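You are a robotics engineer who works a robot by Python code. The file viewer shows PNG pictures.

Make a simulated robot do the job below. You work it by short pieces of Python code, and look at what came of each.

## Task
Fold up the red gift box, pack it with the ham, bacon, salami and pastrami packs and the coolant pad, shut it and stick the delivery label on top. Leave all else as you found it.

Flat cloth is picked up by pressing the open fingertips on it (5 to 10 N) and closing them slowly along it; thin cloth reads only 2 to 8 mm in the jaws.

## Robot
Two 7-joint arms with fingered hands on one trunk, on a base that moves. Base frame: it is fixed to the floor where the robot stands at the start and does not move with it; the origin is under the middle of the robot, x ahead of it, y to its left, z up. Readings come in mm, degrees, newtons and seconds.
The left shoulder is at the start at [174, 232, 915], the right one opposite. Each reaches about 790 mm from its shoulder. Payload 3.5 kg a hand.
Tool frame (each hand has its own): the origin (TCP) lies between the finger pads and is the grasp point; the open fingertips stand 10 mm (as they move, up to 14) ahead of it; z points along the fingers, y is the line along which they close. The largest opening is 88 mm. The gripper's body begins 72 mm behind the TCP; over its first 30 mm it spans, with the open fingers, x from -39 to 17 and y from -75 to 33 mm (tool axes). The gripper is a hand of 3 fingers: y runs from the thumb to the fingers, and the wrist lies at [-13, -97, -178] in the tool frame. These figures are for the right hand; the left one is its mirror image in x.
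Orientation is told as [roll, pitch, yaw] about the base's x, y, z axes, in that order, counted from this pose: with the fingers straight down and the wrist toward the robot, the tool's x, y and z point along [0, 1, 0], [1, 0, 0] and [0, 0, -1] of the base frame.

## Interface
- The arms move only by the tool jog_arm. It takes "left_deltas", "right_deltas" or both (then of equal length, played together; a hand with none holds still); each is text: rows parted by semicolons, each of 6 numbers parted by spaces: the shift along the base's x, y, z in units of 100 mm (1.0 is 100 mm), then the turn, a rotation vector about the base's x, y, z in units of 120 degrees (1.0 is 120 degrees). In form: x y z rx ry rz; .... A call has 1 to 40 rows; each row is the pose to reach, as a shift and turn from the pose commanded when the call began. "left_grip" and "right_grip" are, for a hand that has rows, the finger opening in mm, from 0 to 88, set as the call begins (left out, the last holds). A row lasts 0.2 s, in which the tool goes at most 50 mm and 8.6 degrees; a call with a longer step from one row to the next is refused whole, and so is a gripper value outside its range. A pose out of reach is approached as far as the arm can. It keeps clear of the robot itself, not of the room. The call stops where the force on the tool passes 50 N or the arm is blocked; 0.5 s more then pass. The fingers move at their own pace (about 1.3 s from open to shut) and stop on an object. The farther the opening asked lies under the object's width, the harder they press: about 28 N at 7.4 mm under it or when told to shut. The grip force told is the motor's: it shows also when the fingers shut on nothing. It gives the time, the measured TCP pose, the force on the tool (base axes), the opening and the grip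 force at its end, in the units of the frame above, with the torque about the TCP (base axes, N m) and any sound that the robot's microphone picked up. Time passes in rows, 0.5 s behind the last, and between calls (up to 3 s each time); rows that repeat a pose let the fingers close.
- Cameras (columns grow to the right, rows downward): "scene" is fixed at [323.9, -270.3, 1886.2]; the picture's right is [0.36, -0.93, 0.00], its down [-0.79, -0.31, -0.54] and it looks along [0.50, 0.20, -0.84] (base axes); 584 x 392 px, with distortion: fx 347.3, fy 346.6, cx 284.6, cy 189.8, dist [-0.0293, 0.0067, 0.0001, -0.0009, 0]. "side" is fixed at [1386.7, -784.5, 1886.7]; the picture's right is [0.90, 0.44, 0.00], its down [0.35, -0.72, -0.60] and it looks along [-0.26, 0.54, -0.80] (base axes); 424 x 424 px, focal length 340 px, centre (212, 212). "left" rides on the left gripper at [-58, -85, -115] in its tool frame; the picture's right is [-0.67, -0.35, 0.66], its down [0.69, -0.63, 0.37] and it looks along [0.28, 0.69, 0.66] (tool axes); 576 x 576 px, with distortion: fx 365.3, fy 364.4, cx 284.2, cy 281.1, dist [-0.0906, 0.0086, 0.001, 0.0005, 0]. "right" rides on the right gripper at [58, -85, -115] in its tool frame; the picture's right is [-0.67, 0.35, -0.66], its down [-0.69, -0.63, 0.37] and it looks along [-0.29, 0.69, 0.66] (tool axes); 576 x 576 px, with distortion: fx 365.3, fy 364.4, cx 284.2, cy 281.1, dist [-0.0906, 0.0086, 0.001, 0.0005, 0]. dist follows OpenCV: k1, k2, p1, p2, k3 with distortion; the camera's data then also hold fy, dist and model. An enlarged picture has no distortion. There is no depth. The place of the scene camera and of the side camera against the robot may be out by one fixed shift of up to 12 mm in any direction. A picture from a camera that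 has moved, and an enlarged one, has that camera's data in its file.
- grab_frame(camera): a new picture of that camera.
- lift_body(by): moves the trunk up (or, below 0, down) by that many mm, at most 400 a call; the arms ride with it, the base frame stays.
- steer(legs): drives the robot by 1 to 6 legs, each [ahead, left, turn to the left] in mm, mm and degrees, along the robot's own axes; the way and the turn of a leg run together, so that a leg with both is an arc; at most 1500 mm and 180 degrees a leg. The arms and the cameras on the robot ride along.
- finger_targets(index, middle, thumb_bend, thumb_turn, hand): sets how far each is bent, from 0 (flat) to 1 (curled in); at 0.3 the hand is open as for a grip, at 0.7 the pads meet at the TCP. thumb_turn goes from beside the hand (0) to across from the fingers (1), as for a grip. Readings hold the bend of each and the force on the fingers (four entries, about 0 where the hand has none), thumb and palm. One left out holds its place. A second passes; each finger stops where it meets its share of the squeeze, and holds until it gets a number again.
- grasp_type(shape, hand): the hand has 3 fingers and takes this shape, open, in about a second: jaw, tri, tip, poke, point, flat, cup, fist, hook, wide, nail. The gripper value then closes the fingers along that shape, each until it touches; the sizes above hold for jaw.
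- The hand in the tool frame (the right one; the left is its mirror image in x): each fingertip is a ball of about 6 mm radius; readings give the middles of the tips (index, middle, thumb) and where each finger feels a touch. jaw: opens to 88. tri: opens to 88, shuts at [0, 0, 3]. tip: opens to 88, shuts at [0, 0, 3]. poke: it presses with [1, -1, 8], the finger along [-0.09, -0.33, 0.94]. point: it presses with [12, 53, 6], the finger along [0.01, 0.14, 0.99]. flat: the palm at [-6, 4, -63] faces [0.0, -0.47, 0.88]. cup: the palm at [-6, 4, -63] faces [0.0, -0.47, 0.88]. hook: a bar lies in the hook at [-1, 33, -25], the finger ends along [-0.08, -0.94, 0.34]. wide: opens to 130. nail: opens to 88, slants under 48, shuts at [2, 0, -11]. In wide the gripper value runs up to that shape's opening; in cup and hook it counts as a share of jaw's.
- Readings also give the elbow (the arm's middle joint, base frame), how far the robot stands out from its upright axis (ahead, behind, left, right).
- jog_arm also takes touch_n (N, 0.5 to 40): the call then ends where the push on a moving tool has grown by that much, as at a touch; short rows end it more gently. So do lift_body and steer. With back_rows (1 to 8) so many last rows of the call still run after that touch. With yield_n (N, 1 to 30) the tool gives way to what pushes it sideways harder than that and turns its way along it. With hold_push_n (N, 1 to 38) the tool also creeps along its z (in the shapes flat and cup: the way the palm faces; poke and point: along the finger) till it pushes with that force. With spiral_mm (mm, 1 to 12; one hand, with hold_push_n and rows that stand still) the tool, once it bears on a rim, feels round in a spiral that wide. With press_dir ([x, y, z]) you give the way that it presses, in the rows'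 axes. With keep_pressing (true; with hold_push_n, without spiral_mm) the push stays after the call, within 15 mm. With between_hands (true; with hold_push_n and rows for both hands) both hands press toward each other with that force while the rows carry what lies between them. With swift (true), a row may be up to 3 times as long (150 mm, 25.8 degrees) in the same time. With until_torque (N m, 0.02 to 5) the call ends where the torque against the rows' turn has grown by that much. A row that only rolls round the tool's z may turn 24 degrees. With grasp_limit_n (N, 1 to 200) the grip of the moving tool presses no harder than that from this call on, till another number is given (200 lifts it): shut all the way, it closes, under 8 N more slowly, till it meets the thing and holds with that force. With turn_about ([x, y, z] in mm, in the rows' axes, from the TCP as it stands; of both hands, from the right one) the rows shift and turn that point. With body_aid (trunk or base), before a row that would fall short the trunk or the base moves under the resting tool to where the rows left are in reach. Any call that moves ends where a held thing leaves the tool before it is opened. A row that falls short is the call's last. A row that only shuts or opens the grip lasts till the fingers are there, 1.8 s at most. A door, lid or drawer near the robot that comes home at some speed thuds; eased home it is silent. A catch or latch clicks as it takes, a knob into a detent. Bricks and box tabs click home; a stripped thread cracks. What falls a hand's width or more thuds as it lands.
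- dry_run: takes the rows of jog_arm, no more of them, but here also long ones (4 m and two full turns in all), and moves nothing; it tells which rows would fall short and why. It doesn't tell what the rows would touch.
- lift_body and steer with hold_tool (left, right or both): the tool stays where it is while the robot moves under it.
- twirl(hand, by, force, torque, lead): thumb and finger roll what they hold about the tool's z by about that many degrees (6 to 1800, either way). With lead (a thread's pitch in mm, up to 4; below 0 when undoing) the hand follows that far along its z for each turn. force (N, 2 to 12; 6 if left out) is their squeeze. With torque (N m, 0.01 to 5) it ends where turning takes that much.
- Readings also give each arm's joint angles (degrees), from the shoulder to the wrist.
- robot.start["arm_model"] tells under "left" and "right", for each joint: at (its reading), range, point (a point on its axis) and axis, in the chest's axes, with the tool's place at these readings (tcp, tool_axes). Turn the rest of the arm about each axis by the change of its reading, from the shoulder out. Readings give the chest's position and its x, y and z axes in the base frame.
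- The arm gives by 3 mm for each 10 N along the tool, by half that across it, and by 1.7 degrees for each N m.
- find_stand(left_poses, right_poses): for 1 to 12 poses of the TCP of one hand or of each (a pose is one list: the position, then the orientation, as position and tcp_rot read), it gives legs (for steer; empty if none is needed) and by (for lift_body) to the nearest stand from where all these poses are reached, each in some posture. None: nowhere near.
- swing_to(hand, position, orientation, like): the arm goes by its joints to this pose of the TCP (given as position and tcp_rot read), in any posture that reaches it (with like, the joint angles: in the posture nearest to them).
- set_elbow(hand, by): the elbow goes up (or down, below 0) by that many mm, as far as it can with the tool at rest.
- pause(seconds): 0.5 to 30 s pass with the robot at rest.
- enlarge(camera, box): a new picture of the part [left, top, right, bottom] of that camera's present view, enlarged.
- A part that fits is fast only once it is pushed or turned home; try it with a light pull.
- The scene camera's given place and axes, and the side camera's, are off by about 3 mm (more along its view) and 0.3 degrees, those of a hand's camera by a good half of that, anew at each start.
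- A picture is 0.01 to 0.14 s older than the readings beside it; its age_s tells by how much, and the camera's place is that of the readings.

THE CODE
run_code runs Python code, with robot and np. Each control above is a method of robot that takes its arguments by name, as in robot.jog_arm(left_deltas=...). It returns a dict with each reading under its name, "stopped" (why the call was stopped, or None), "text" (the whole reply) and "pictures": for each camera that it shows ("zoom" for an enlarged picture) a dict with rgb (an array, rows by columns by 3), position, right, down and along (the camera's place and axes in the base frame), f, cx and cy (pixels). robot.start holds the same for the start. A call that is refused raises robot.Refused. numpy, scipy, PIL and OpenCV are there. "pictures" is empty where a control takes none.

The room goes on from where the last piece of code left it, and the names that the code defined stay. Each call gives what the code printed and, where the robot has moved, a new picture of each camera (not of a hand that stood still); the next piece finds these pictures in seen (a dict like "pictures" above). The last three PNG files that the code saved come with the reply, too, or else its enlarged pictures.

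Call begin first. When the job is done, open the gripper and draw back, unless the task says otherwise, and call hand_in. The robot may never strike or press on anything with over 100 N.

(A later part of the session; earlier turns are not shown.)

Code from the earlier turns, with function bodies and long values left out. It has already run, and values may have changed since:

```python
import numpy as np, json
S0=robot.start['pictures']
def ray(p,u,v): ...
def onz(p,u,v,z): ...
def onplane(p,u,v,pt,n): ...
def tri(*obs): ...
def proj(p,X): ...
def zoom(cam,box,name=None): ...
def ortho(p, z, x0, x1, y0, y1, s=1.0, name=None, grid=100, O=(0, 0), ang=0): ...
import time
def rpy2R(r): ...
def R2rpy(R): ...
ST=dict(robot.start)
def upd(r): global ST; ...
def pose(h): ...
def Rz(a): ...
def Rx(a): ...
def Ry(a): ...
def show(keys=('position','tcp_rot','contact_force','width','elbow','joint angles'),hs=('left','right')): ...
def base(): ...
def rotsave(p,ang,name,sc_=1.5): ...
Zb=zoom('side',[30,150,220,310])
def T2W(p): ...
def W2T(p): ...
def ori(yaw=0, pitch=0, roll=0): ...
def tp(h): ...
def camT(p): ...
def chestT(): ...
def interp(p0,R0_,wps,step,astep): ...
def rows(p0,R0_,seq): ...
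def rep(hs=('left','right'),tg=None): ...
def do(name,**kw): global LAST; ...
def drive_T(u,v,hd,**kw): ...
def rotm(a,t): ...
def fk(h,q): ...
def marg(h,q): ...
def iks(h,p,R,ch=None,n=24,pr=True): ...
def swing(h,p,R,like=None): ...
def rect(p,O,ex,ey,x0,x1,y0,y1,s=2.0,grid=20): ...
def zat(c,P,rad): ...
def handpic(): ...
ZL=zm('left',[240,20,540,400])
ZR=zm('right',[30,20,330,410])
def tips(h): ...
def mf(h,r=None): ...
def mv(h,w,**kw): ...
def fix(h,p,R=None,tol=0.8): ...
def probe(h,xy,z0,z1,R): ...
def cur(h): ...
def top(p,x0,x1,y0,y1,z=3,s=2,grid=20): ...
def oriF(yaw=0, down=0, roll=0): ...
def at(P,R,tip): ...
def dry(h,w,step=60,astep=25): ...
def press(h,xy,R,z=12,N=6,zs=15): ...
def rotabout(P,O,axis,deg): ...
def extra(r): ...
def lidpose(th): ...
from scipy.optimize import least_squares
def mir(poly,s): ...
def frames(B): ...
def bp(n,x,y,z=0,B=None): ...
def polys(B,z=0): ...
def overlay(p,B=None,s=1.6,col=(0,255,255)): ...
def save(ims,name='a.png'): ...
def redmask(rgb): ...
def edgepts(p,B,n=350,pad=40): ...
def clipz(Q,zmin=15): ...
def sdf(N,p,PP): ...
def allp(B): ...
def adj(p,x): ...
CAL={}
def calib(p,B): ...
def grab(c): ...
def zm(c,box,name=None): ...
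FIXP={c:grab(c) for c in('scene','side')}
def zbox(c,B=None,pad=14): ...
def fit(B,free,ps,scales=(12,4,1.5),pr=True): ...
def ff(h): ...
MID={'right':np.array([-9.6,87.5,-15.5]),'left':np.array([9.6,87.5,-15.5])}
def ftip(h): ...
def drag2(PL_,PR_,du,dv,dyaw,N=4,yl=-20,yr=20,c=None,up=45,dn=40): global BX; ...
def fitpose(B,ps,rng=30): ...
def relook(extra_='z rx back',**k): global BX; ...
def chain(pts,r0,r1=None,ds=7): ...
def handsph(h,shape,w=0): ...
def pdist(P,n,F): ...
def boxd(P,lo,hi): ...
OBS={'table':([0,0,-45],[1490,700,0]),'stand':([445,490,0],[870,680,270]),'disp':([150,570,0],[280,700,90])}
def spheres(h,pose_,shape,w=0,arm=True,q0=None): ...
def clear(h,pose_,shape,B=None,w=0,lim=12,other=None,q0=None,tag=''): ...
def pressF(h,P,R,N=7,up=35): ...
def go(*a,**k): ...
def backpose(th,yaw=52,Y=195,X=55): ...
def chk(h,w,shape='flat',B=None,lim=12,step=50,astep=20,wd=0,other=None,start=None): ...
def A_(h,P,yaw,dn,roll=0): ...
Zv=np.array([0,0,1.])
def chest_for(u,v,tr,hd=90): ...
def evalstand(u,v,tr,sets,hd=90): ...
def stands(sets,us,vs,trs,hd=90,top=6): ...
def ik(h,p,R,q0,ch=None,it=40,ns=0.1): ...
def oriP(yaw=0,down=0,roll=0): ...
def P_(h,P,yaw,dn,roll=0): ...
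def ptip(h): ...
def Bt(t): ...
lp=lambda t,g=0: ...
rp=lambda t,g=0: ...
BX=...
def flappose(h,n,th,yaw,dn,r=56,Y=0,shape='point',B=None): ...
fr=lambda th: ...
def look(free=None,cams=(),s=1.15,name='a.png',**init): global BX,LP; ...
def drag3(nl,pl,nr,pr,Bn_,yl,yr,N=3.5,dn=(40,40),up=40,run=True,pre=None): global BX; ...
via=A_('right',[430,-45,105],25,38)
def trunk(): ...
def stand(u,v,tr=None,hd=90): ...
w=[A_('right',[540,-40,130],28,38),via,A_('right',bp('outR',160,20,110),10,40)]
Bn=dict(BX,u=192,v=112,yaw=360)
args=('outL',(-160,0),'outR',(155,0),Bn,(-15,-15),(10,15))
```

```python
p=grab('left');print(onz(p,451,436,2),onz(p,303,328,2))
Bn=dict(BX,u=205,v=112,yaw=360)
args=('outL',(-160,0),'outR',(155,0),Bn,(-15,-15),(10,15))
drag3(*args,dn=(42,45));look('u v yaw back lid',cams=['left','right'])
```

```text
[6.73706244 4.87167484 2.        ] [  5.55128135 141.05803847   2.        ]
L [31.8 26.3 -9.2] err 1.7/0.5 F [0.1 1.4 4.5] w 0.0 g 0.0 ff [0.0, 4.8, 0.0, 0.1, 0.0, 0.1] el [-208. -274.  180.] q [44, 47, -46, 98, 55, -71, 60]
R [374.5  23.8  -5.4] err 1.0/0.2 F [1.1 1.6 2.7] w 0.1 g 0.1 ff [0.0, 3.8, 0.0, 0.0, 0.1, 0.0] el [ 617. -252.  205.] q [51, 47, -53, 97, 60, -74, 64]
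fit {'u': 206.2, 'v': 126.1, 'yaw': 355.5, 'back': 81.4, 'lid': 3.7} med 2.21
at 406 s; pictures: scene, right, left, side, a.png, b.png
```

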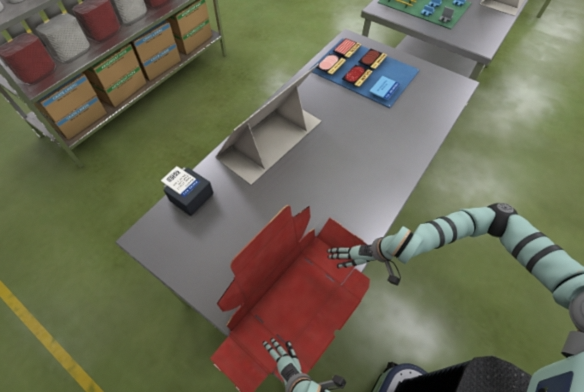

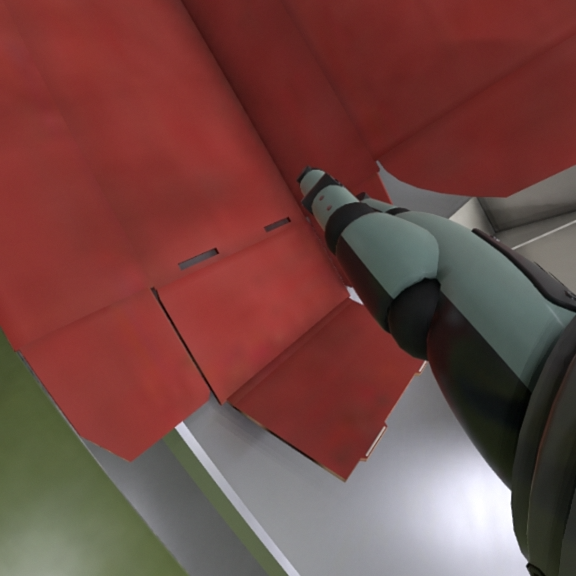

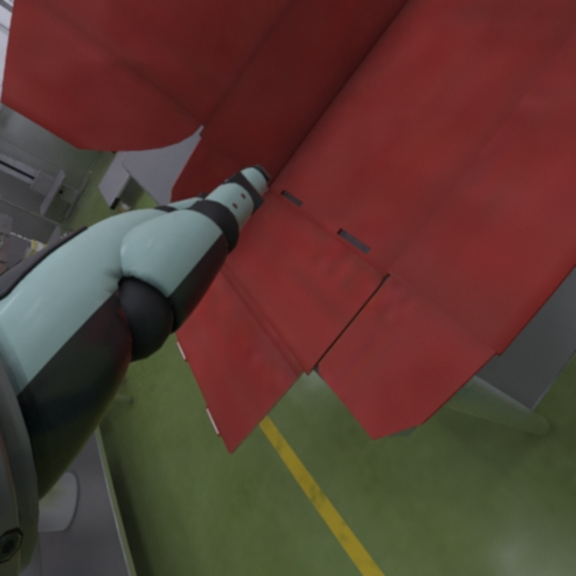

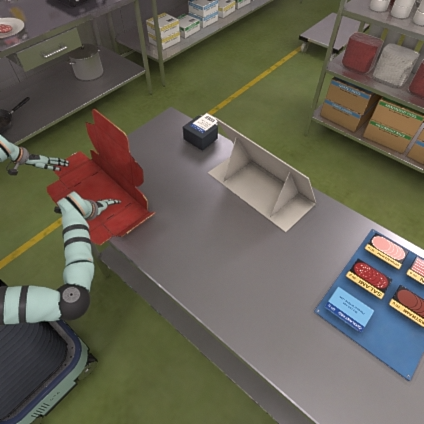

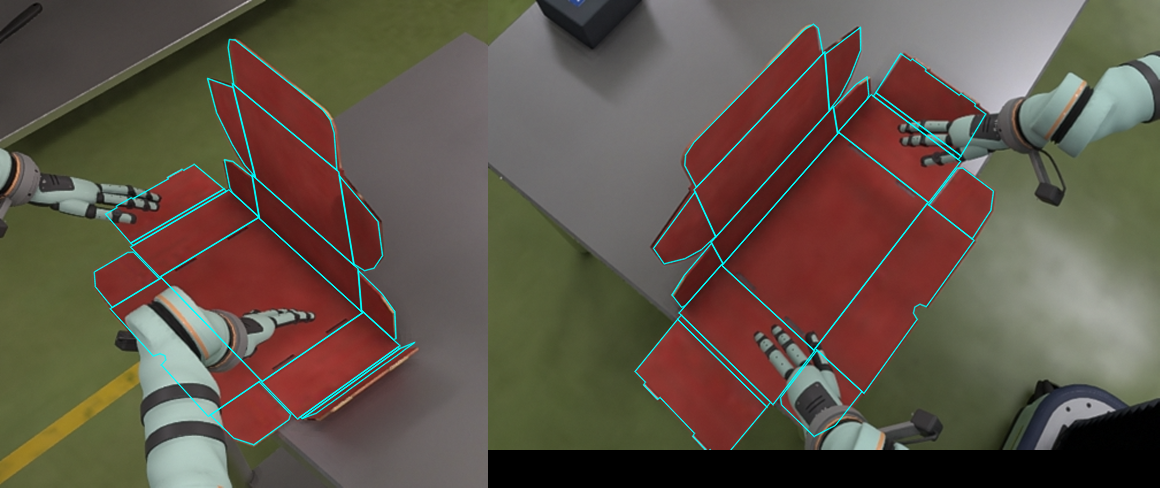

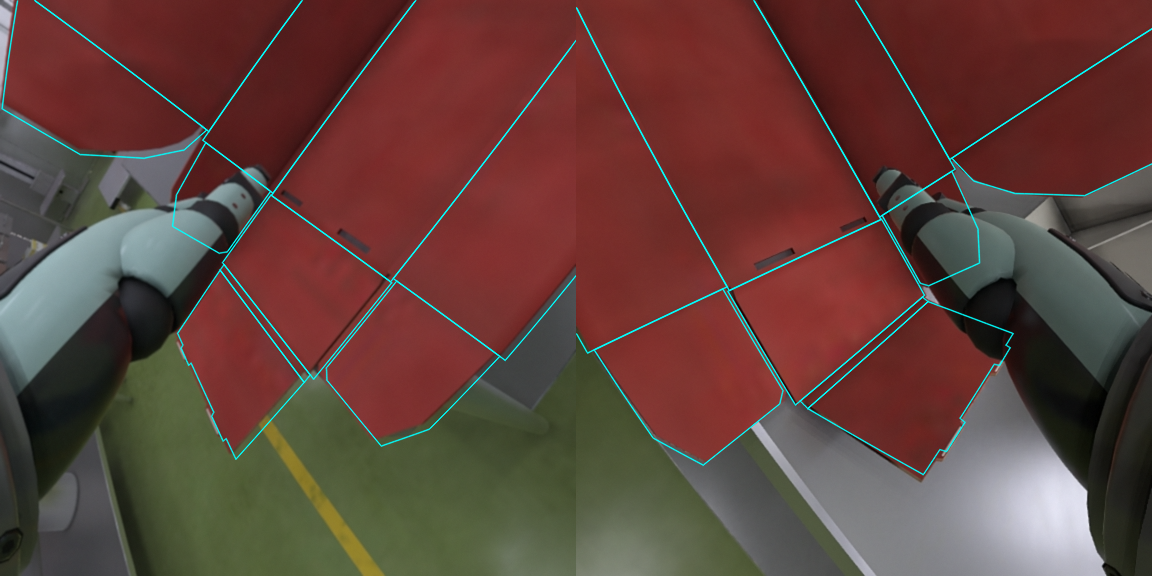

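```python
def raw(c): return camT(robot.grab_frame(camera=c)['pictures'][c])
def rawz(c):
    p=FIXP[c];uv=proj(p,np.vstack(list(polys(BX).values())));H,W=p['rgb'].shape[:2]
    lo=np.maximum(uv.min(0)-14,0);hi=np.minimum(uv.max(0)+14,[W,H]);return camT(zoom(c,[int(lo[0]),int(lo[1]),int(hi[0]),int(hi[1])]))
DS=[('left',raw('left')),('right',raw('right'))]
for L_,R_ in [(A_('left',[0,0,200],-20,55),A_('right',[420,0,200],20,55)),(A_('left',[-120,120,170],-45,45),A_('right',[540,120,170],45,45)),(A_('left',[-150,20,120],-35,25),A_('right',[560,20,120],35,25))]:
    if min(chk('left',L_,lim=25),chk('right',R_,lim=25))<10:break
    go(L=L_,R=R_,hold=1,quiet=True);DS+=[('left',raw('left')),('right',raw('right'))]
DS+=[('side',rawz('side')),('scene',rawz('scene'))]
D0=[('left',ZL),('right',ZR),('right',camT(S0['right'])),('side',camT(Zb)),('scene',camT(S0['scene']))]
def adjc(p,x):
    C=np.array([p['right'],p['down'],p['along']]).T;return adj(p,np.r_[C@x[:3],C@x[3:]])
def adjany(c,p,x): return adjc(p,x) if c in('left','right') else adj(p,x)
Bs=[dict(u=387.5,v=166,yaw=180,z=1.5,lid=0),dict(BX)];fr_=[['u','v','yaw','lid'],['u','v','yaw','back','lid','strR','tuck']];cams_=['left','right','side','scene']
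items=[(i,c,p,edgepts(p,Bs[i],250)) for i,D in enumerate((D0,DS)) for c,p in D]
x0=np.r_[np.zeros(12),CAL['side'],CAL['scene'],[Bs[0][k] for k in fr_[0]],[Bs[1].get(k,0) for k in fr_[1]]]
sig=np.r_[[2,2,2.5,.2,.2,.2]*2,[8,8,8,.3,.3,.3]*2]
def unpack(x): return {c:x[6*i:6*i+6] for i,c in enumerate(cams_)},[dict(Bs[0],**dict(zip(fr_[0],x[24:28]))),dict(Bs[1],**dict(zip(fr_[1],x[28:])))]
def res(x):
    C,B=unpack(x);PP=[allp(b) for b in B];o=[]
    for i,c,p,N in items:
        D=np.linalg.norm(p['position']-[B[i]['u'],B[i]['v'],0]);o.append(sdf(N,adjany(c,p,C[c]),PP[i])*D+0.5*D/p['f'])
    return np.concatenate(o+[np.tile(x[:24]/sig*0.5,60)])
jac=lambda x:(lambda f0:np.stack([(res(x+0.05*e)-f0)/0.05 for e in np.eye(len(x))],1))(res(x))
x=x0.copy();t0=time.time()
for fs in(4,1.5): x=least_squares(res,x,jac,loss='cauchy',f_scale=fs,max_nfev=7).x
C,B=unpack(x);print(time.time()-t0,{c:v.round(2).tolist() for c,v in C.items()},x[24:].round(1))
for i,c,p,N in items:
    D=np.linalg.norm(p['position']-[B[i]['u'],B[i]['v'],0]);print(i,c,len(N),np.median(np.abs(sdf(N,adjany(c,p,C[c]),allp(B[i]))*D)).round(1),end='; ')
save([overlay(adjany(c,p,C[c]),B[1],s=1) for c,p in DS[4:6]],'b.png')
```

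```text
chk left n 4 ik 0 marg 20 q6 -99..-89 
chk right n 4 ik 0 marg 20 q6 -95..-88 
chk left n 5 ik 0 marg 27 q6 -94..-88 
chk right n 5 ik 0 marg 27 q6 -90..-83 
chk left n 3 ik 0 marg 42 q6 -80..-58 
chk right n 3 ik 0 marg 40 q6 -73..-47 
31.546156883239746 {'left': [2.54, 2.05, 2.1, 0.08, -0.06, -0.1], 'right': [0.31, 2.01, -1.08, -0.1, 0.08, -0.07], 'side': [10.1, 5.76, -9.09, 0.1, 0.02, 0.06], 'scene': [4.24, 5.22, -7.31, 0.27, -0.15, -0.04]} [388.8 168.  179.8  -0.4 208.  127.3 355.2  82.    1.2  25.2   0.7]
0 left 251 1.3; 0 right 256 0.9; 0 right 318 1.7; 0 side 256 0.8; 0 scene 254 2.7; 1 left 306 1.2; 1 right 260 1.6; 1 left 318 1.2; 1 right 267 1.6; 1 left 281 1.8; 1 right 266 1.3; 1 left 267 1.9; 1 right 303 1.5; 1 side 328 1.1; 1 scene 260 1.0;
at 413 s; pictures: scene, right, left, side, b.png
```

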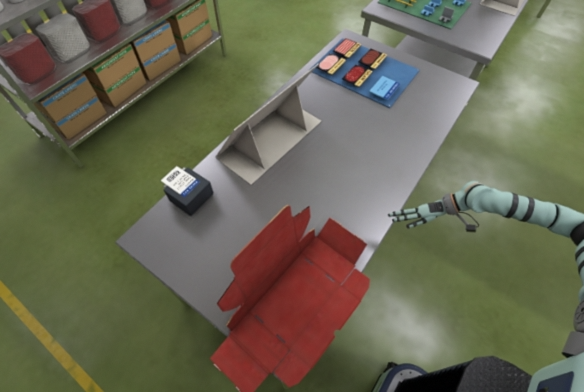

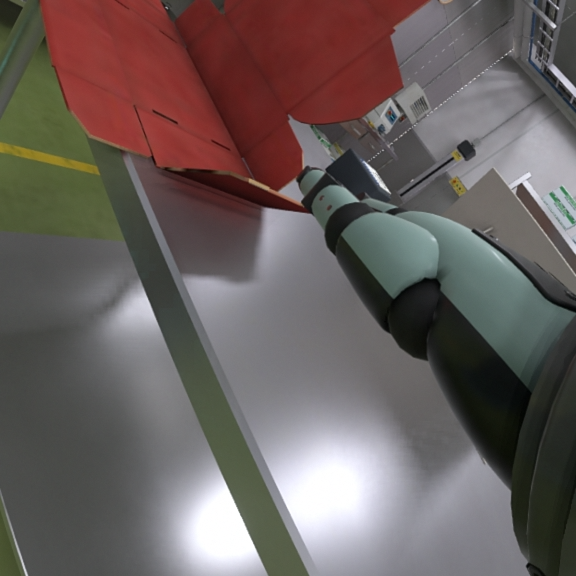

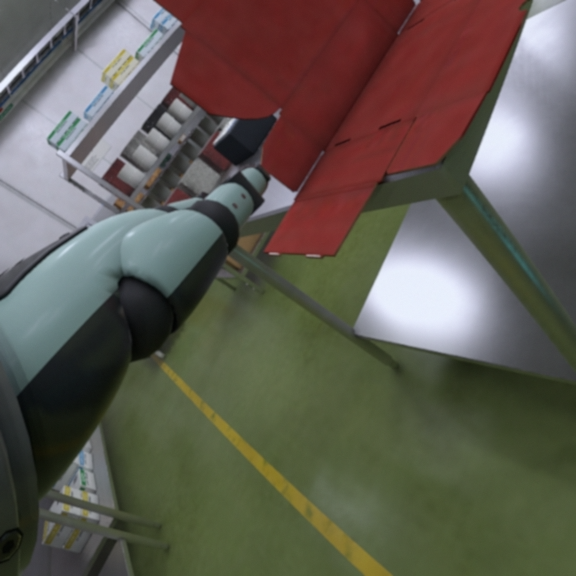

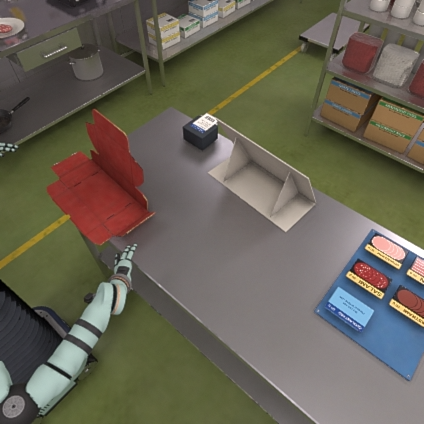

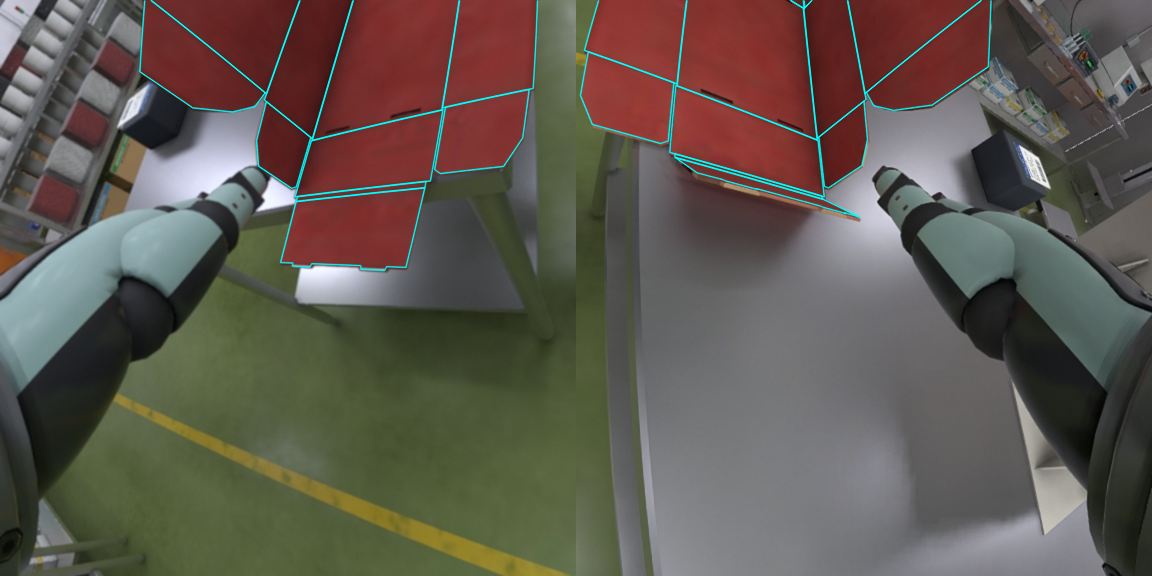

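```python
CAL=C;BX=dict(B[1]);BX['outR']=0
def grab(c): return adjany(c,raw(c),CAL[c])
def zm(c,box,name=None): return adjany(c,camT(zoom(c,box,name)),CAL[c])
OBS['table']=([4,1,-45],[1490,705,0])
_hs=handsph
def handsph(h,shape,w=0):
    if shape=='flatT':
        D=_hs(h,'flat');D['thumb']=_hs(h,'point')['thumb'];return D
    return _hs(h,shape,w)
def frontpose(th,r=62,X=30,yaw=50):
    Bq=dict(BX,front=th);return P_('right',bp('front',X,-79-r,-8,Bq),yaw,np.interp(th,[0,30,60,120],[-12,0,12,25])),Bq
HLP=bp('base',20,0,5.5);RLh=oriF(-82,45);HL=at(HLP,RLh,MID['left'])
sets=[('left',[HL]),('right',[frontpose(t)[0] for t in(-20,0,45,90,130)])]
stands(sets,[150,250,330],[-420,-480,-540],[100,163,240])
```

```text
((330, -420, 100), [(37, 90), (8, -26)])
((330, -480, 100), [(37, 96), (18, -27)])
((250, -420, 100), [(36, 89), (1, -31)])
((330, -540, 100), [(38, 99), (30, -31)])
((250, -480, 100), [(45, 93), (12, -33)])
((250, -540, 100), [(45, 98), (24, -37)])
at 413 s; pictures: none, as the robot has not moved
```

```python
for yaw in(72,):
    sets=[('left',[HL]),('right',[frontpose(t,yaw=yaw)[0] for t in(-20,-10,0,20,45,70,90,130)])]
    stands(sets,[150,250,330],[-420,-480,-540],[100,163,240])
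oth=spheres('left',HL,'flatT',arm=False)[0]
for t in(0,20,45,70,90,120,135):
    x,Bq=frontpose(t,yaw=72);clear('right',x,'point',Bq,other=oth,tag=t)
clear('left',HL,'flatT',Bq)
```

```text
((250, -480, 100), [(45, 93), (22, 56)])
((250, -540, 100), [(45, 98), (20, 63)])
((150, -540, 100), [(48, 94), (15, 83)])
((150, -480, 100), [(53, 91), (14, 76)])
((150, -420, 100), [(42, 89), (13, 71)])
((250, -540, 163), [(36, 92), (13, 72)])
0 r ik 25 m6 palm-table 6; index-front 0; index-table 10; middle-table -2
20 r ik 0 m12 flange-table 3; palm-front 0; palm-feR 3; index-front -1; middle-table -1; middle-front 4
45 r ik 0 m24 flange-table -6; flange-feR 10; palm-front -10; palm-feR -9; index-front -2; index-feR 10; middle-front -9; middle-table -6; arm-table 5
70 r ik 0 m31 flange-feR -10; flange-table 4; palm-feR -12; palm-front -10; index-front 0; middle-front -9; middle-feR 2; arm-table 9
90 r ik 0 m34 flange-feR -16; flange-inR -3; palm-front -8; palm-feR -7; index-front 0; middle-front -9; middle-feR 6; arm-inR -4
120 r ik 0 m37 flange-inR -15; flange-feR -12; palm-feR 3; palm-front 8; index-front 0; middle-front -8; middle-feR 5; thumb-front 9; arm-inR -16
135 r ik 0 m35 flange-inR -24; flange-feR -12; palm-feR 4; palm-front 12; index-front 1; middle-front -9; middle-feR 5; thumb-front 7; arm-inR -26
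 l ik 0 m19 palm-front 3; index-front -9; index-base 1; middle-base -2; middle-table 1; thumb-front -8; thumb-base 9
at 413 s; pictures: none, as the robot has not moved
```

```python
def frontpose(th,r=62,X=30,yaw=65):
    Bq=dict(BX,front=th);return P_('right',bp('front',X,-79-r,-8,Bq),yaw,np.interp(th,[0,30,60,120],[-12,0,12,32]),np.interp(th,[0,90],[10,65])),Bq
HLP=bp('base',20,12,5.5);RLh=oriF(-90,47);HL=at(HLP,RLh,MID['left'])
sets=[('left',[HL]),('right',[frontpose(t)[0] for t in(-20,-10,0,20,45,70,90,130)])]
stands(sets,[150,250,330],[-420,-480,-540],[100,163,240])
oth=spheres('left',HL,'flatT',arm=False)[0]
for t in(0,20,45,70,90,120,130):
    x,Bq=frontpose(t);clear('right',x,'point',Bq,other=oth,tag=t)
clear('left',HL,'flatT',Bq)
```

```text
((150, -540, 100), [(29, 99), (19, 54)])
((150, -480, 163), [(40, 91), (13, 54)])
((150, -480, 100), [(47, 98), (7, 49)])
((150, -540, 163), [(-14, 90), (15, 59)])
((330, -420, 100), [(33, 98), (5, -36)])
((150, -540, 240), [(-55, 78), (-32, 67)])
0 r ik 5 m6 index-front 0; index-table 10; middle-table 8
20 r ik 0 m18 index-front -1
45 r ik 0 m33 palm-front 8; palm-feR 10; index-front -1
70 r ik 0 m48 palm-front 9; palm-feR 11; index-front 0
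90 r ik 0 m47 index-front 0
120 r ik 0 m51 index-front 0
130 r ik 0 m54 index-front 0
 l ik 31 m1 palm-front 9; index-base 1; index-table 4; middle-base -2; middle-table 1; thumb-front -10; thumb-base 11
at 413 s; pictures: none, as the robot has not moved
```

```python
def tuck(h): do('finger_targets',hand=h,index=0.0,middle=0.0,thumb_bend=1.0,thumb_turn=0.7)
go(L=A_('left',[20,60,190],-45,42),R=A_('right',[520,-20,190],45,35),quiet=True)
stand(160,-500,135);tuck('left');do('grasp_type',shape='point',hand='right');print(ST['left_fingertips'],ST['left_bend'])
HLP=bp('base',20,26,5.5);HL=at(HLP,RLh,MID['left'])
p0=frontpose(-22)[0]
wr=[P_('right',[500,-80,60],55,15,10),P_('right',[400,-80,-30],65,-12,10),(p0[0]+[20,-30,0],p0[1]),p0]
wl=[A_('left',[120,110,110],-75,45),at(HLP+Zv*35,RLh,MID['left'])]
a=chk('right',wr,'point',lim=15);b=chk('left',wl,'flatT',lim=15);dry('right',wr+[frontpose(t)[0] for t in(0,45,90,125)],100);dry('left',wl)
```

```text
base T [ 160. -501.] 89.8
[[-9.4, 80.4, -20.8], [8.9, 89.3, -16.0], [-30.3, 34.0, -38.6]] [0.0, 0.0, 0.98, 0.08]
chk right n 12 ik 0 marg 1 q6 -112..-67 index-table 3@11; palm-table 9@11; middle-table 12@11
chk left n 6 ik 0 marg 35 q6 -98..-80 
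dry right 13 every row is in reach
dry left 6 every row is in reach
at 421 s; pictures: scene, right, left, side
```

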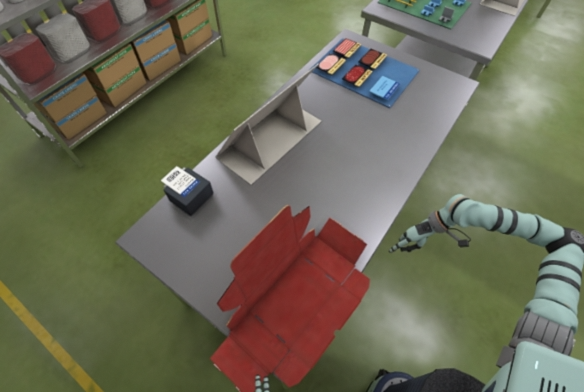

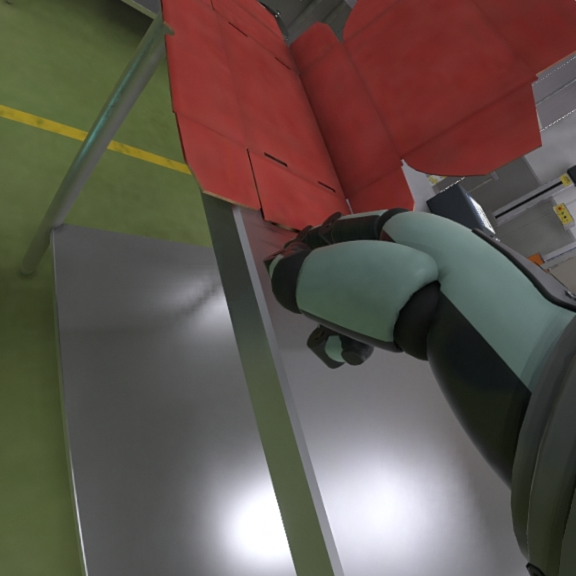

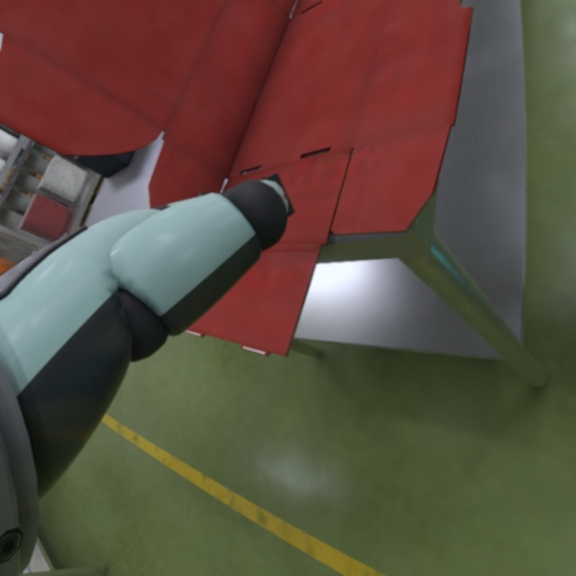

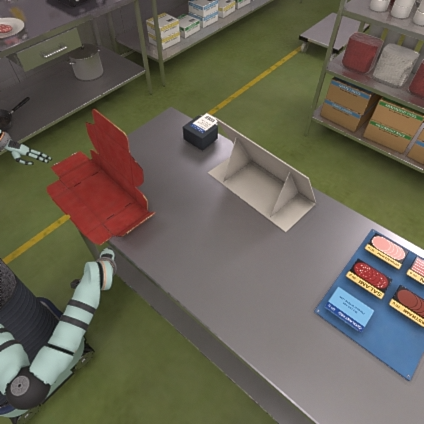

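```python
do('pause',seconds=1.5);print(ST['left_fingertips'],ST['left_bend'],ST['right_bend'])
tuck('left');do('pause',seconds=1.0);print(ST['left_fingertips'],ST['left_bend'])
```

```text
[[-9.4, 80.4, -20.8], [8.9, 89.3, -16.0], [-32.0, 33.5, -38.9]] [0.0, 0.0, 0.98, 0.07] [0.29, 1.0, 0.98, 0.88]
[[-9.4, 80.4, -20.8], [8.9, 89.3, -16.0], [-31.7, 34.0, -39.0]] [0.0, 0.0, 0.98, 0.08]
at 424 s; pictures: scene, side
```

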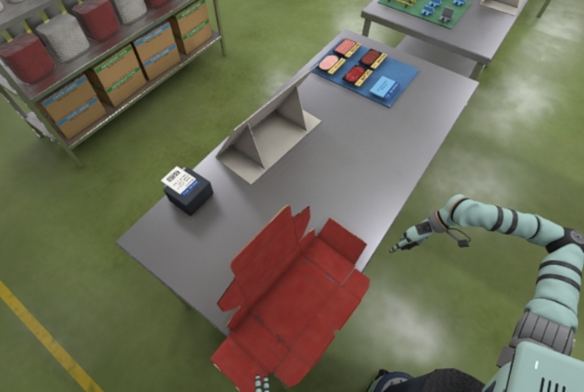

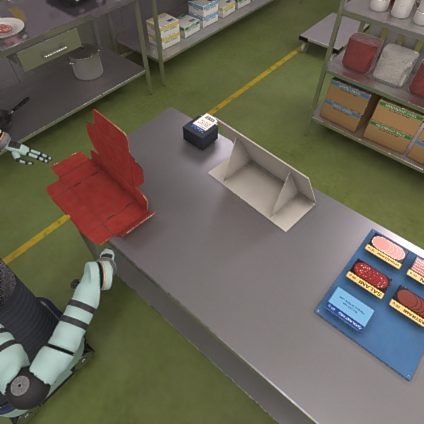

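```python
do('finger_targets',hand='left',thumb_turn=1.0);do('pause',seconds=1.0);print(ST['left_fingertips'],ST['left_bend'])
do('finger_targets',hand='left',thumb_turn=1.0,thumb_bend=0.7);do('pause',seconds=1.0);print(ST['left_fingertips'],ST['left_bend'])
do('finger_targets',hand='left',thumb_turn=1.0,thumb_bend=1.0);do('pause',seconds=1.0);print(ST['left_fingertips'],ST['left_bend'],ST['right_fingertips'])
```

```text
[[-9.4, 80.4, -20.8], [8.9, 89.3, -16.0], [-31.8, 33.6, -38.8]] [0.0, 0.0, 0.99, 0.07]
[[-9.4, 80.4, -20.8], [8.9, 89.3, -16.0], [-54.7, -3.7, -15.3]] [0.0, 0.0, 0.79, 0.27]
[[-9.4, 80.4, -20.8], [8.9, 89.3, -16.0], [-29.0, 33.1, -36.6]] [0.0, 0.0, 0.99, 0.14] [[11.1, 52.4, -0.1], [-7.4, -5.9, -47.6], [14.2, 26.0, -22.5]]
at 431 s; pictures: scene, side
```

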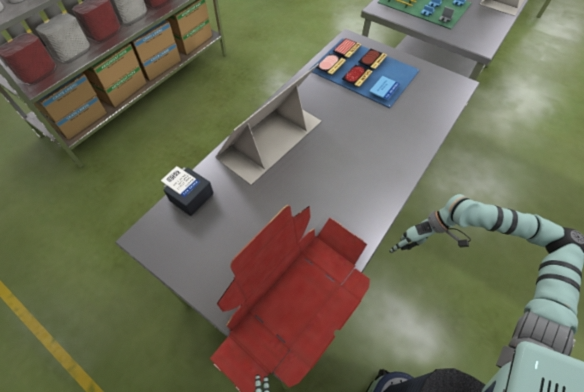

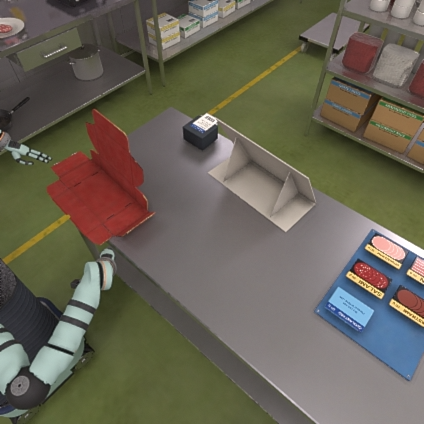

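```python
def tuck(h):
    do('grasp_type',shape='point',hand=h);do('pause',seconds=1.0);do('finger_targets',hand=h,index=0.0,middle=0.0);do('pause',seconds=1.0);print(ST[h+'_fingertips'],ST[h+'_bend'])
tuck('left')
```

```text
[[-9.6, 79.8, -18.8], [9.4, 58.9, -4.7], [-15.0, 24.9, -22.8]] [0.0, 0.25, 1.0, 0.62]
at 435 s; pictures: scene, side
```

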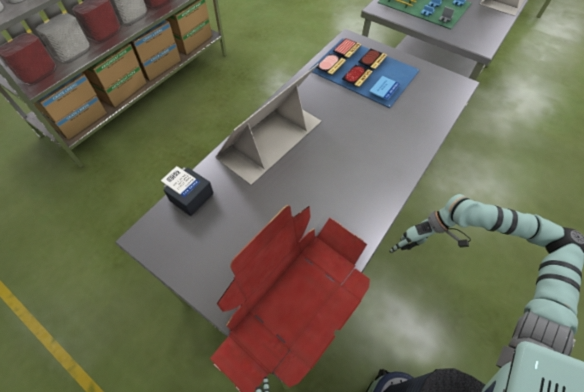

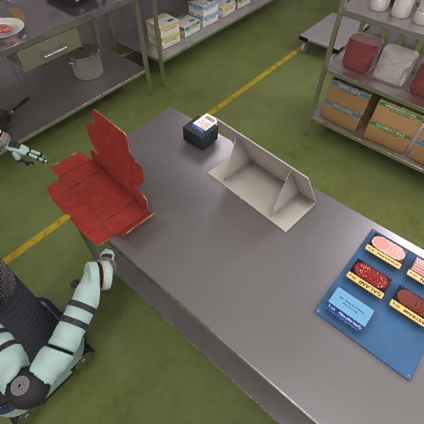

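```python
do('pause',seconds=1.5);print(ST['left_fingertips'],ST['left_bend'])
if ST['left_bend'][1]>0.06: do('finger_targets',hand='left',middle=0.0);do('pause',seconds=1.0);print(ST['left_fingertips'],ST['left_bend'])
IDX={'right':np.array([11.6,53.3,-0.4]),'left':np.array([-11.6,53.3,-0.4])}
if ST['left_bend'][1]<0.06:
    p0=frontpose(-20,r=67)[0];wr[-1]=p0;wr[-2]=(p0[0]+[20,-30,0],p0[1])
    go(R=wr,L=wl,step=25);pressF('left',HLP,RLh,N=14)
    for a,b in((-15,10),(10,40),(40,65),(65,90)):
        go(R=[frontpose(t,r=np.interp(t,[0,60],[67,62]))[0] for t in np.arange(a+5,b+1,5)],step=14,astep=6,hold=1,quiet=True);print(b,ff('right'),mf('right'),ff('left'))
    look('u v yaw front',front=83)
```

```text
[[-9.9, 79.5, -19.5], [8.4, 86.6, -14.3], [-14.2, 25.6, -22.5]] [0.0, 0.03, 1.0, 0.63]
L [144.  143.2  35.6] err 2.8/0.4 F [-0.  -0.2  0.7] w 39.5 g 0.2 ff [0.1, 0.1, 0.0, 0.0, 0.1, 0.0] el [-87. -86. 186.] q [91, 26, -47, 51, 119, -97, -22]
R [236.6 -16.3 -80.6] err 2.0/0.3 F [ 0.2 -0.5  0.5] w 0.1 g 0.1 ff [0.1, 0.1, 0.0, 0.1, 0.0, 0.0] el [ 395. -373.  -82.] q [17, 0, 9, 83, 143, -85, -71]
L [139.4 143.8  -8.7] err 11.8/2.5 F [-3.8  1.4 11.5] w 41.4 g 5.8 ff [0.0, 11.7, 0.1, 0.0, 0.1, 0.0] el [-95. -96. 157.] q [86, 25, -45, 50, 116, -92, -28]
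10 [2.7, 0.1, 0.0, 0.1, 0.1, 0.0] [-2.01  0.21 -2.4 ] [0.0, 14.6, 0.2, 0.0, 0.0, 0.0]
40 [4.6, 0.0, 0.1, 0.0, 0.0, 0.0] [-2.16 -3.24 -3.1 ] [0.1, 14.9, 0.0, 0.0, 0.1, 0.0]
65 [4.3, 0.1, 0.0, 0.1, 0.0, 0.0] [-0.86 -2.7  -2.7 ] [0.1, 13.9, 0.0, 0.0, 0.0, 0.0]
90 [3.9, 0.1, 0.0, 0.0, 0.0, 0.1] [-0.25 -2.65 -0.1 ] [0.0, 13.0, 0.0, 0.1, 0.0, 0.2]
fit {'u': 208.6, 'v': 127.9, 'yaw': 355.3, 'front': 83.4} med 1.36
at 454 s; pictures: scene, right, left, side, a.png
```

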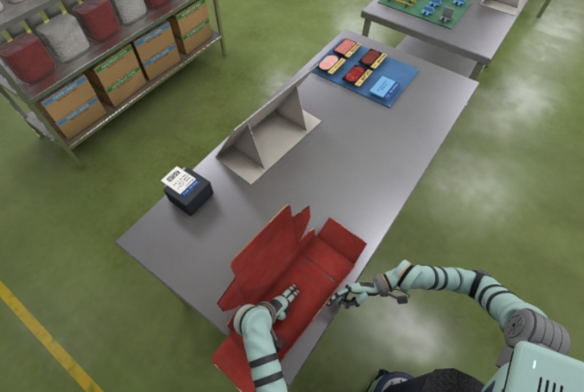

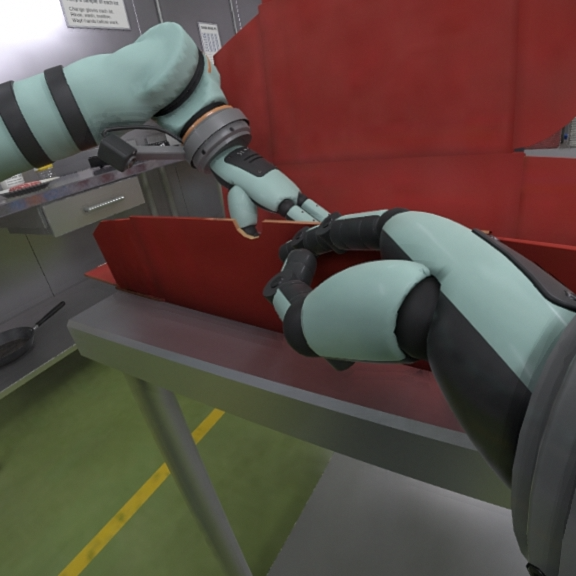

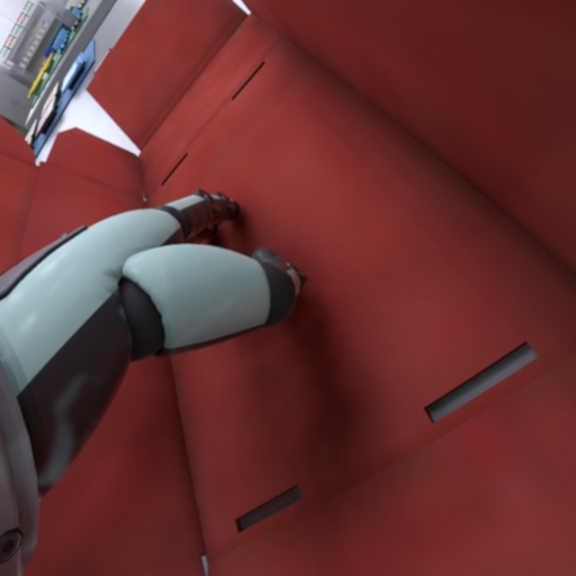

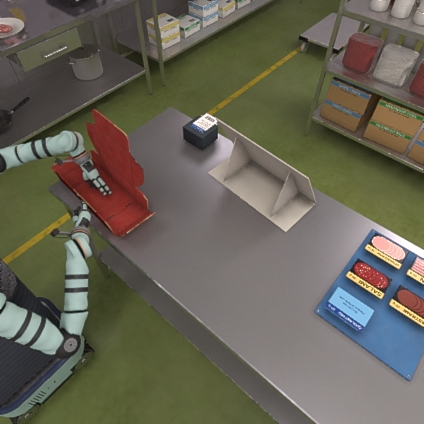

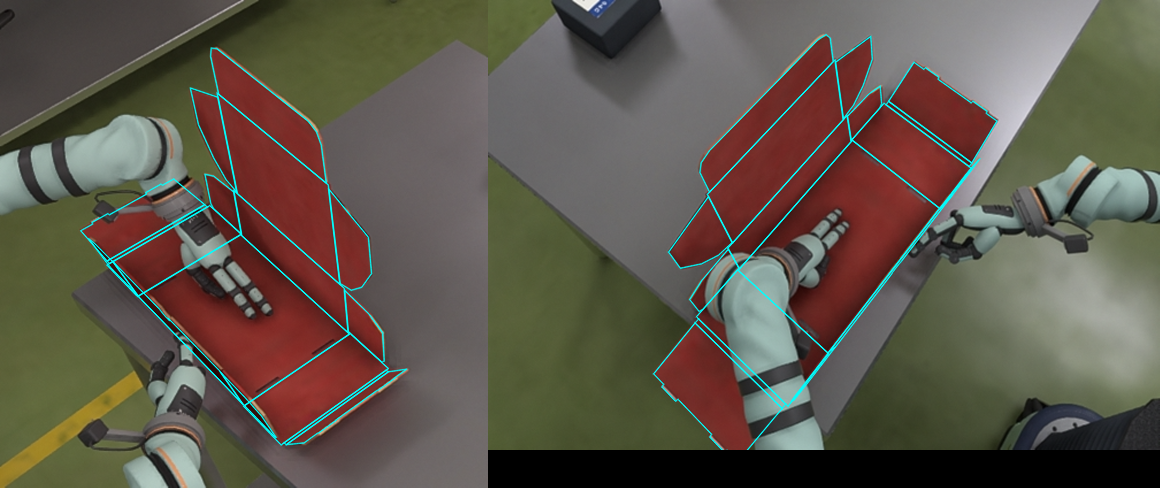

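```python
go(R=[frontpose(t)[0] for t in np.arange(95,127,5)],step=14,astep=6,hold=1,quiet=True);print(ff('right'),ff('left'))
do('pause',seconds=5);print(ff('right'));look('u v yaw front',front=118)
go(R=[frontpose(t)[0] for t in np.arange(120,64,-5)],step=14,astep=6,hold=1,quiet=True)
go(R=(tp('right')[0]+[30,-30,10],None),quiet=True)
look('u v yaw front back',front=93,cams=['right'])
```

```text
[4.0, 0.0, 0.1, 0.0, 0.0, 0.0] [0.0, 13.5, 0.0, 0.1, 0.0, 0.0]
[2.4, 0.0, 0.0, 0.0, 0.0, 0.0]
fit {'u': 208.6, 'v': 127.7, 'yaw': 355.3, 'front': 21.2} med 1.27
fit {'u': 209.1, 'v': 128.7, 'yaw': 355.3, 'front': 92.8, 'back': 82.3} med 1.25
at 465 s; pictures: scene, right, side, a.png, b.png
```

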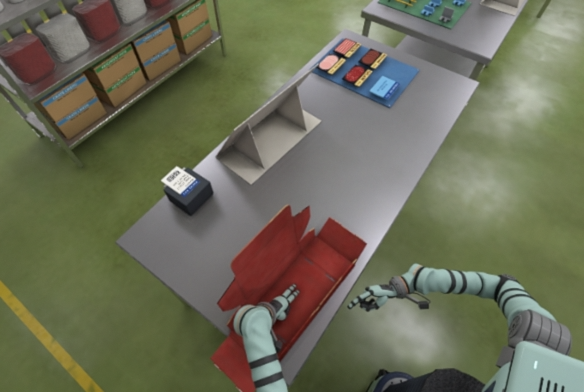

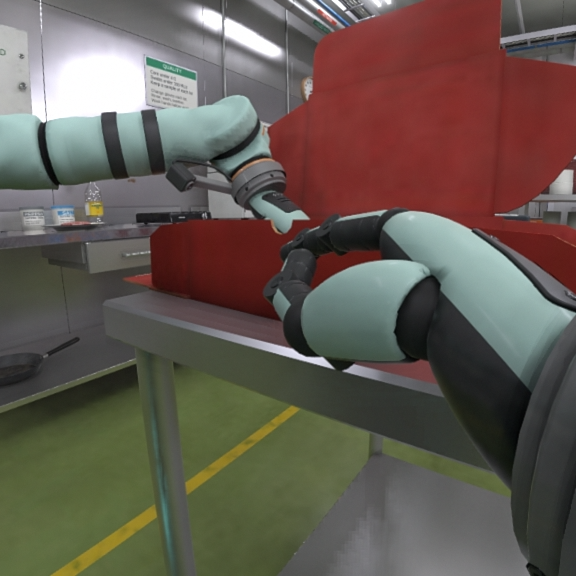

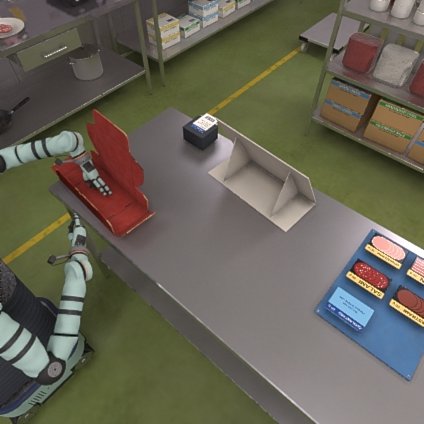

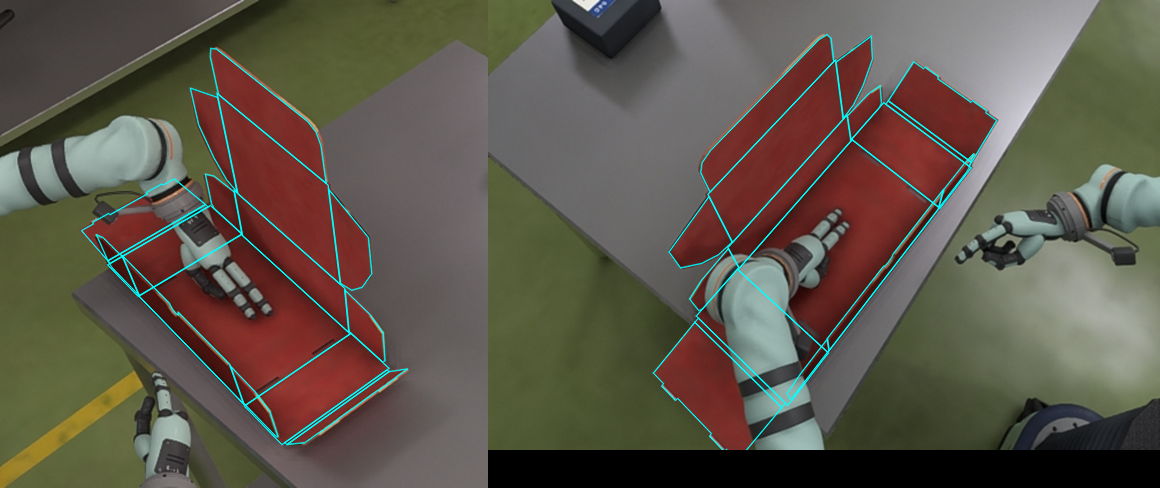

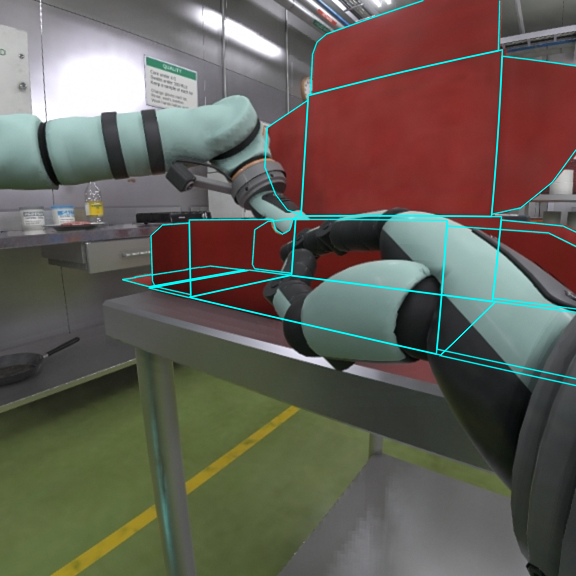

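```python
def backp(th,r=68,X=95,yaw=108,dn=32,g=0):
    Bq=dict(BX,back=th,lid=np.interp(th,[85,120],[1,9]));return P_('right',bp('back',X,79+r,-8-g,Bq),yaw,dn,0),Bq
for (X,Y,yaw,dn) in((85,-25,-65,55),(85,-35,-75,50),(85,-30,-55,62)):
    HL=A_('left',bp('base',X,Y,5.5),yaw,dn);clear('left',HL,'flatT',backp(120)[1],lim=20,tag=(X,Y,yaw,dn))
for t in(80,100,125):
    x,Bq=backp(t);clear('right',x,'point',Bq,lim=15,tag=t)
HL=A_('left',bp('base',85,-30,5.5),-62,58)
stands([('left',[HL]),('right',[backp(t)[0] for t in(75,100,125)])],[200,280,360],[-310,-360],[60,135,200])
```

```text
(85, -25, -65, 55) l ik 0 m49 flange-tuck -31; flange-lid -10; palm-front -4; index-front 0; index-base 2; middle-base -2; middle-table 1; thumb-front -6; thumb-base 19; arm-tuck -33; arm-lid -7
(85, -35, -75, 50) l ik 0 m50 flange-tuck -28; flange-lid -17; palm-front -10; index-front -5; index-base 1; middle-base -2; middle-table 1; thumb-front -7; thumb-base 14; arm-tuck -30; arm-lid -18
(85, -30, -55, 62) l ik 0 m46 flange-tuck -34; flange-lid -1; palm-front -4; index-front -3; index-base 3; middle-base -2; middle-table 1; thumb-front -1; arm-tuck -36; arm-lid 9
80 r ik 129 m2 index-back -1; index-lid 0; thumb-beR 8; thumb-back 11
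100 r ik 106 m13 index-back 0; index-lid 3; thumb-beR 9; thumb-back 12
125 r ik 81 m9 cam-inR 11; index-back 1; index-lid 4; thumb-beR 9; thumb-back 12
((280, -360, 135), [(15, 96), (17, 99)])
((280, -310, 200), [(14, 94), (21, 99)])
((200, -310, 200), [(24, 95), (12, 99)])
((360, -360, 135), [(10, 92), (20, 99)])
((280, -360, 60), [(9, 99), (10, 99)])
((360, -310, 200), [(9, 88), (20, 99)])
at 465 s; pictures: none, as the robot has not moved
```

```python
def backp(th,Y=188,X=75,yaw=108,dn=25,g=0):
    Bq=dict(BX,back=th,lid=np.interp(th,[85,120],[1,9]));return P_('right',bp('lid',X,Y,-8-g,dict(BX,back=th,lid=0)),yaw,dn,0),Bq
HLP=bp('outL',-148,-5,5.5);RLh=oriF(-65,47);HL=at(HLP,RLh,MID['left'])
clear('left',HL,'flatT',backp(125)[1],lim=20)
for t in(80,100,125):
    x,Bq=backp(t);clear('right',x,'point',Bq,lim=15,tag=t)
stands([('left',[HL]),('right',[backp(t)[0] for t in(72,100,125)])],[120,200,280],[-310,-360],[60,135,200])
```

```text
l ik 0 m53 palm-feL 14; index-outL 1; index-table 4; middle-outL -2; middle-table 1; thumb-feL -2; thumb-outL 11
80 r ik 135 m3 index-lid 0; index-wR 10; thumb-wR 9; thumb-lid 10
100 r ik 99 m6 index-lid 3; thumb-wR 10; thumb-lid 11
125 r ik 58 m3 cam-inR 5; index-lid 6; thumb-wR 9; thumb-lid 11
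((280, -310, 135), [(16, 58), (14, 99)])
((280, -360, 60), [(20, 78), (11, 99)])
((280, -310, 200), [(25, 62), (8, 99)])
((280, -310, 60), [(7, 52), (11, 99)])
((200, -310, 135), [(9, 70), (3, 99)])
((280, -360, 135), [(26, 71), (2, 99)])
at 465 s; pictures: none, as the robot has not moved
```

```python
go(L=[A_('left',ftip('left')+[-10,-10,60],-88,47),A_('left',[90,100,130],-75,45)],quiet=True)
go(R=[P_('right',[450,-80,110],60,30,30),P_('right',[520,20,130],70,30,0)],quiet=True)
go(L=A_('left',[-30,0,130],-65,45),quiet=True)
stand(280,-345,140)
HLP=bp('outL',-150,8,5.5);RLh=oriF(-75,47);HL=at(HLP,RLh,MID['left'])
backp_=lambda t,g=0:backp(t,yaw=103,dn=25,g=g)
p0=backp_(80,22)[0]
wr=[P_('right',[540,240,130],90,25),(p0[0]+[130,10,0],p0[1]),p0];wl=[at(HLP+Zv*100,RLh,MID['left']),at(HLP+Zv*35,RLh,MID['left'])]
chk('right',wr,'point',lim=15);chk('left',wl,'flatT',lim=15);clear('left',HL,'flatT',backp(125)[1])
for t in(80,100,125):
    x,Bq=backp_(t);clear('right',x,'point',Bq,lim=15,tag=t)
dry('right',wr+[backp_(t)[0] for t in(90,125)],100);dry('left',wl+[HL]);rep()
```

```text
base T [ 275. -345.] 89.6
chk right n 9 ik 0 marg 0 q6 -149..-117 
chk left n 3 ik 0 marg 22 q6 -87..-81 
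 l ik 0 m32 index-outL 1; index-table 4; middle-outL -2; middle-table 1; thumb-outL 11; thumb-strL 11
80 r ik 0 m17 index-lid 0; index-wR 7; thumb-wR 5; thumb-lid 7
100 r ik 0 m19 index-lid 3; thumb-wR 6; thumb-lid 8; arm-table 11
125 r ik 0 m22 cam-inR 5; index-lid 7; thumb-wR 6; thumb-lid 9; arm-table -9
dry right 8 every row is in reach
dry left 4 every row is in reach
L [ 13.9 112.1 116.6]  F [ 0.1  0.3 -0.3] w 40.4 g 0.0 ff [0.1, 0.0, 0.1, 0.1, 0.1, 0.0] el [-244. -135.  258.] q [56, 92, -25, 119, 136, -82, 2]
R [683.3 178.5  99. ]  F [-0.7 -0.1  0.5] w 0.1 g 0.0 ff [0.0, 0.1, 0.0, 0.0, 0.0, 0.0] el [ 773. -135.  104.] q [33, 63, 15, 74, 161, -109, -34]
at 475 s; pictures: scene, right, left, side
```

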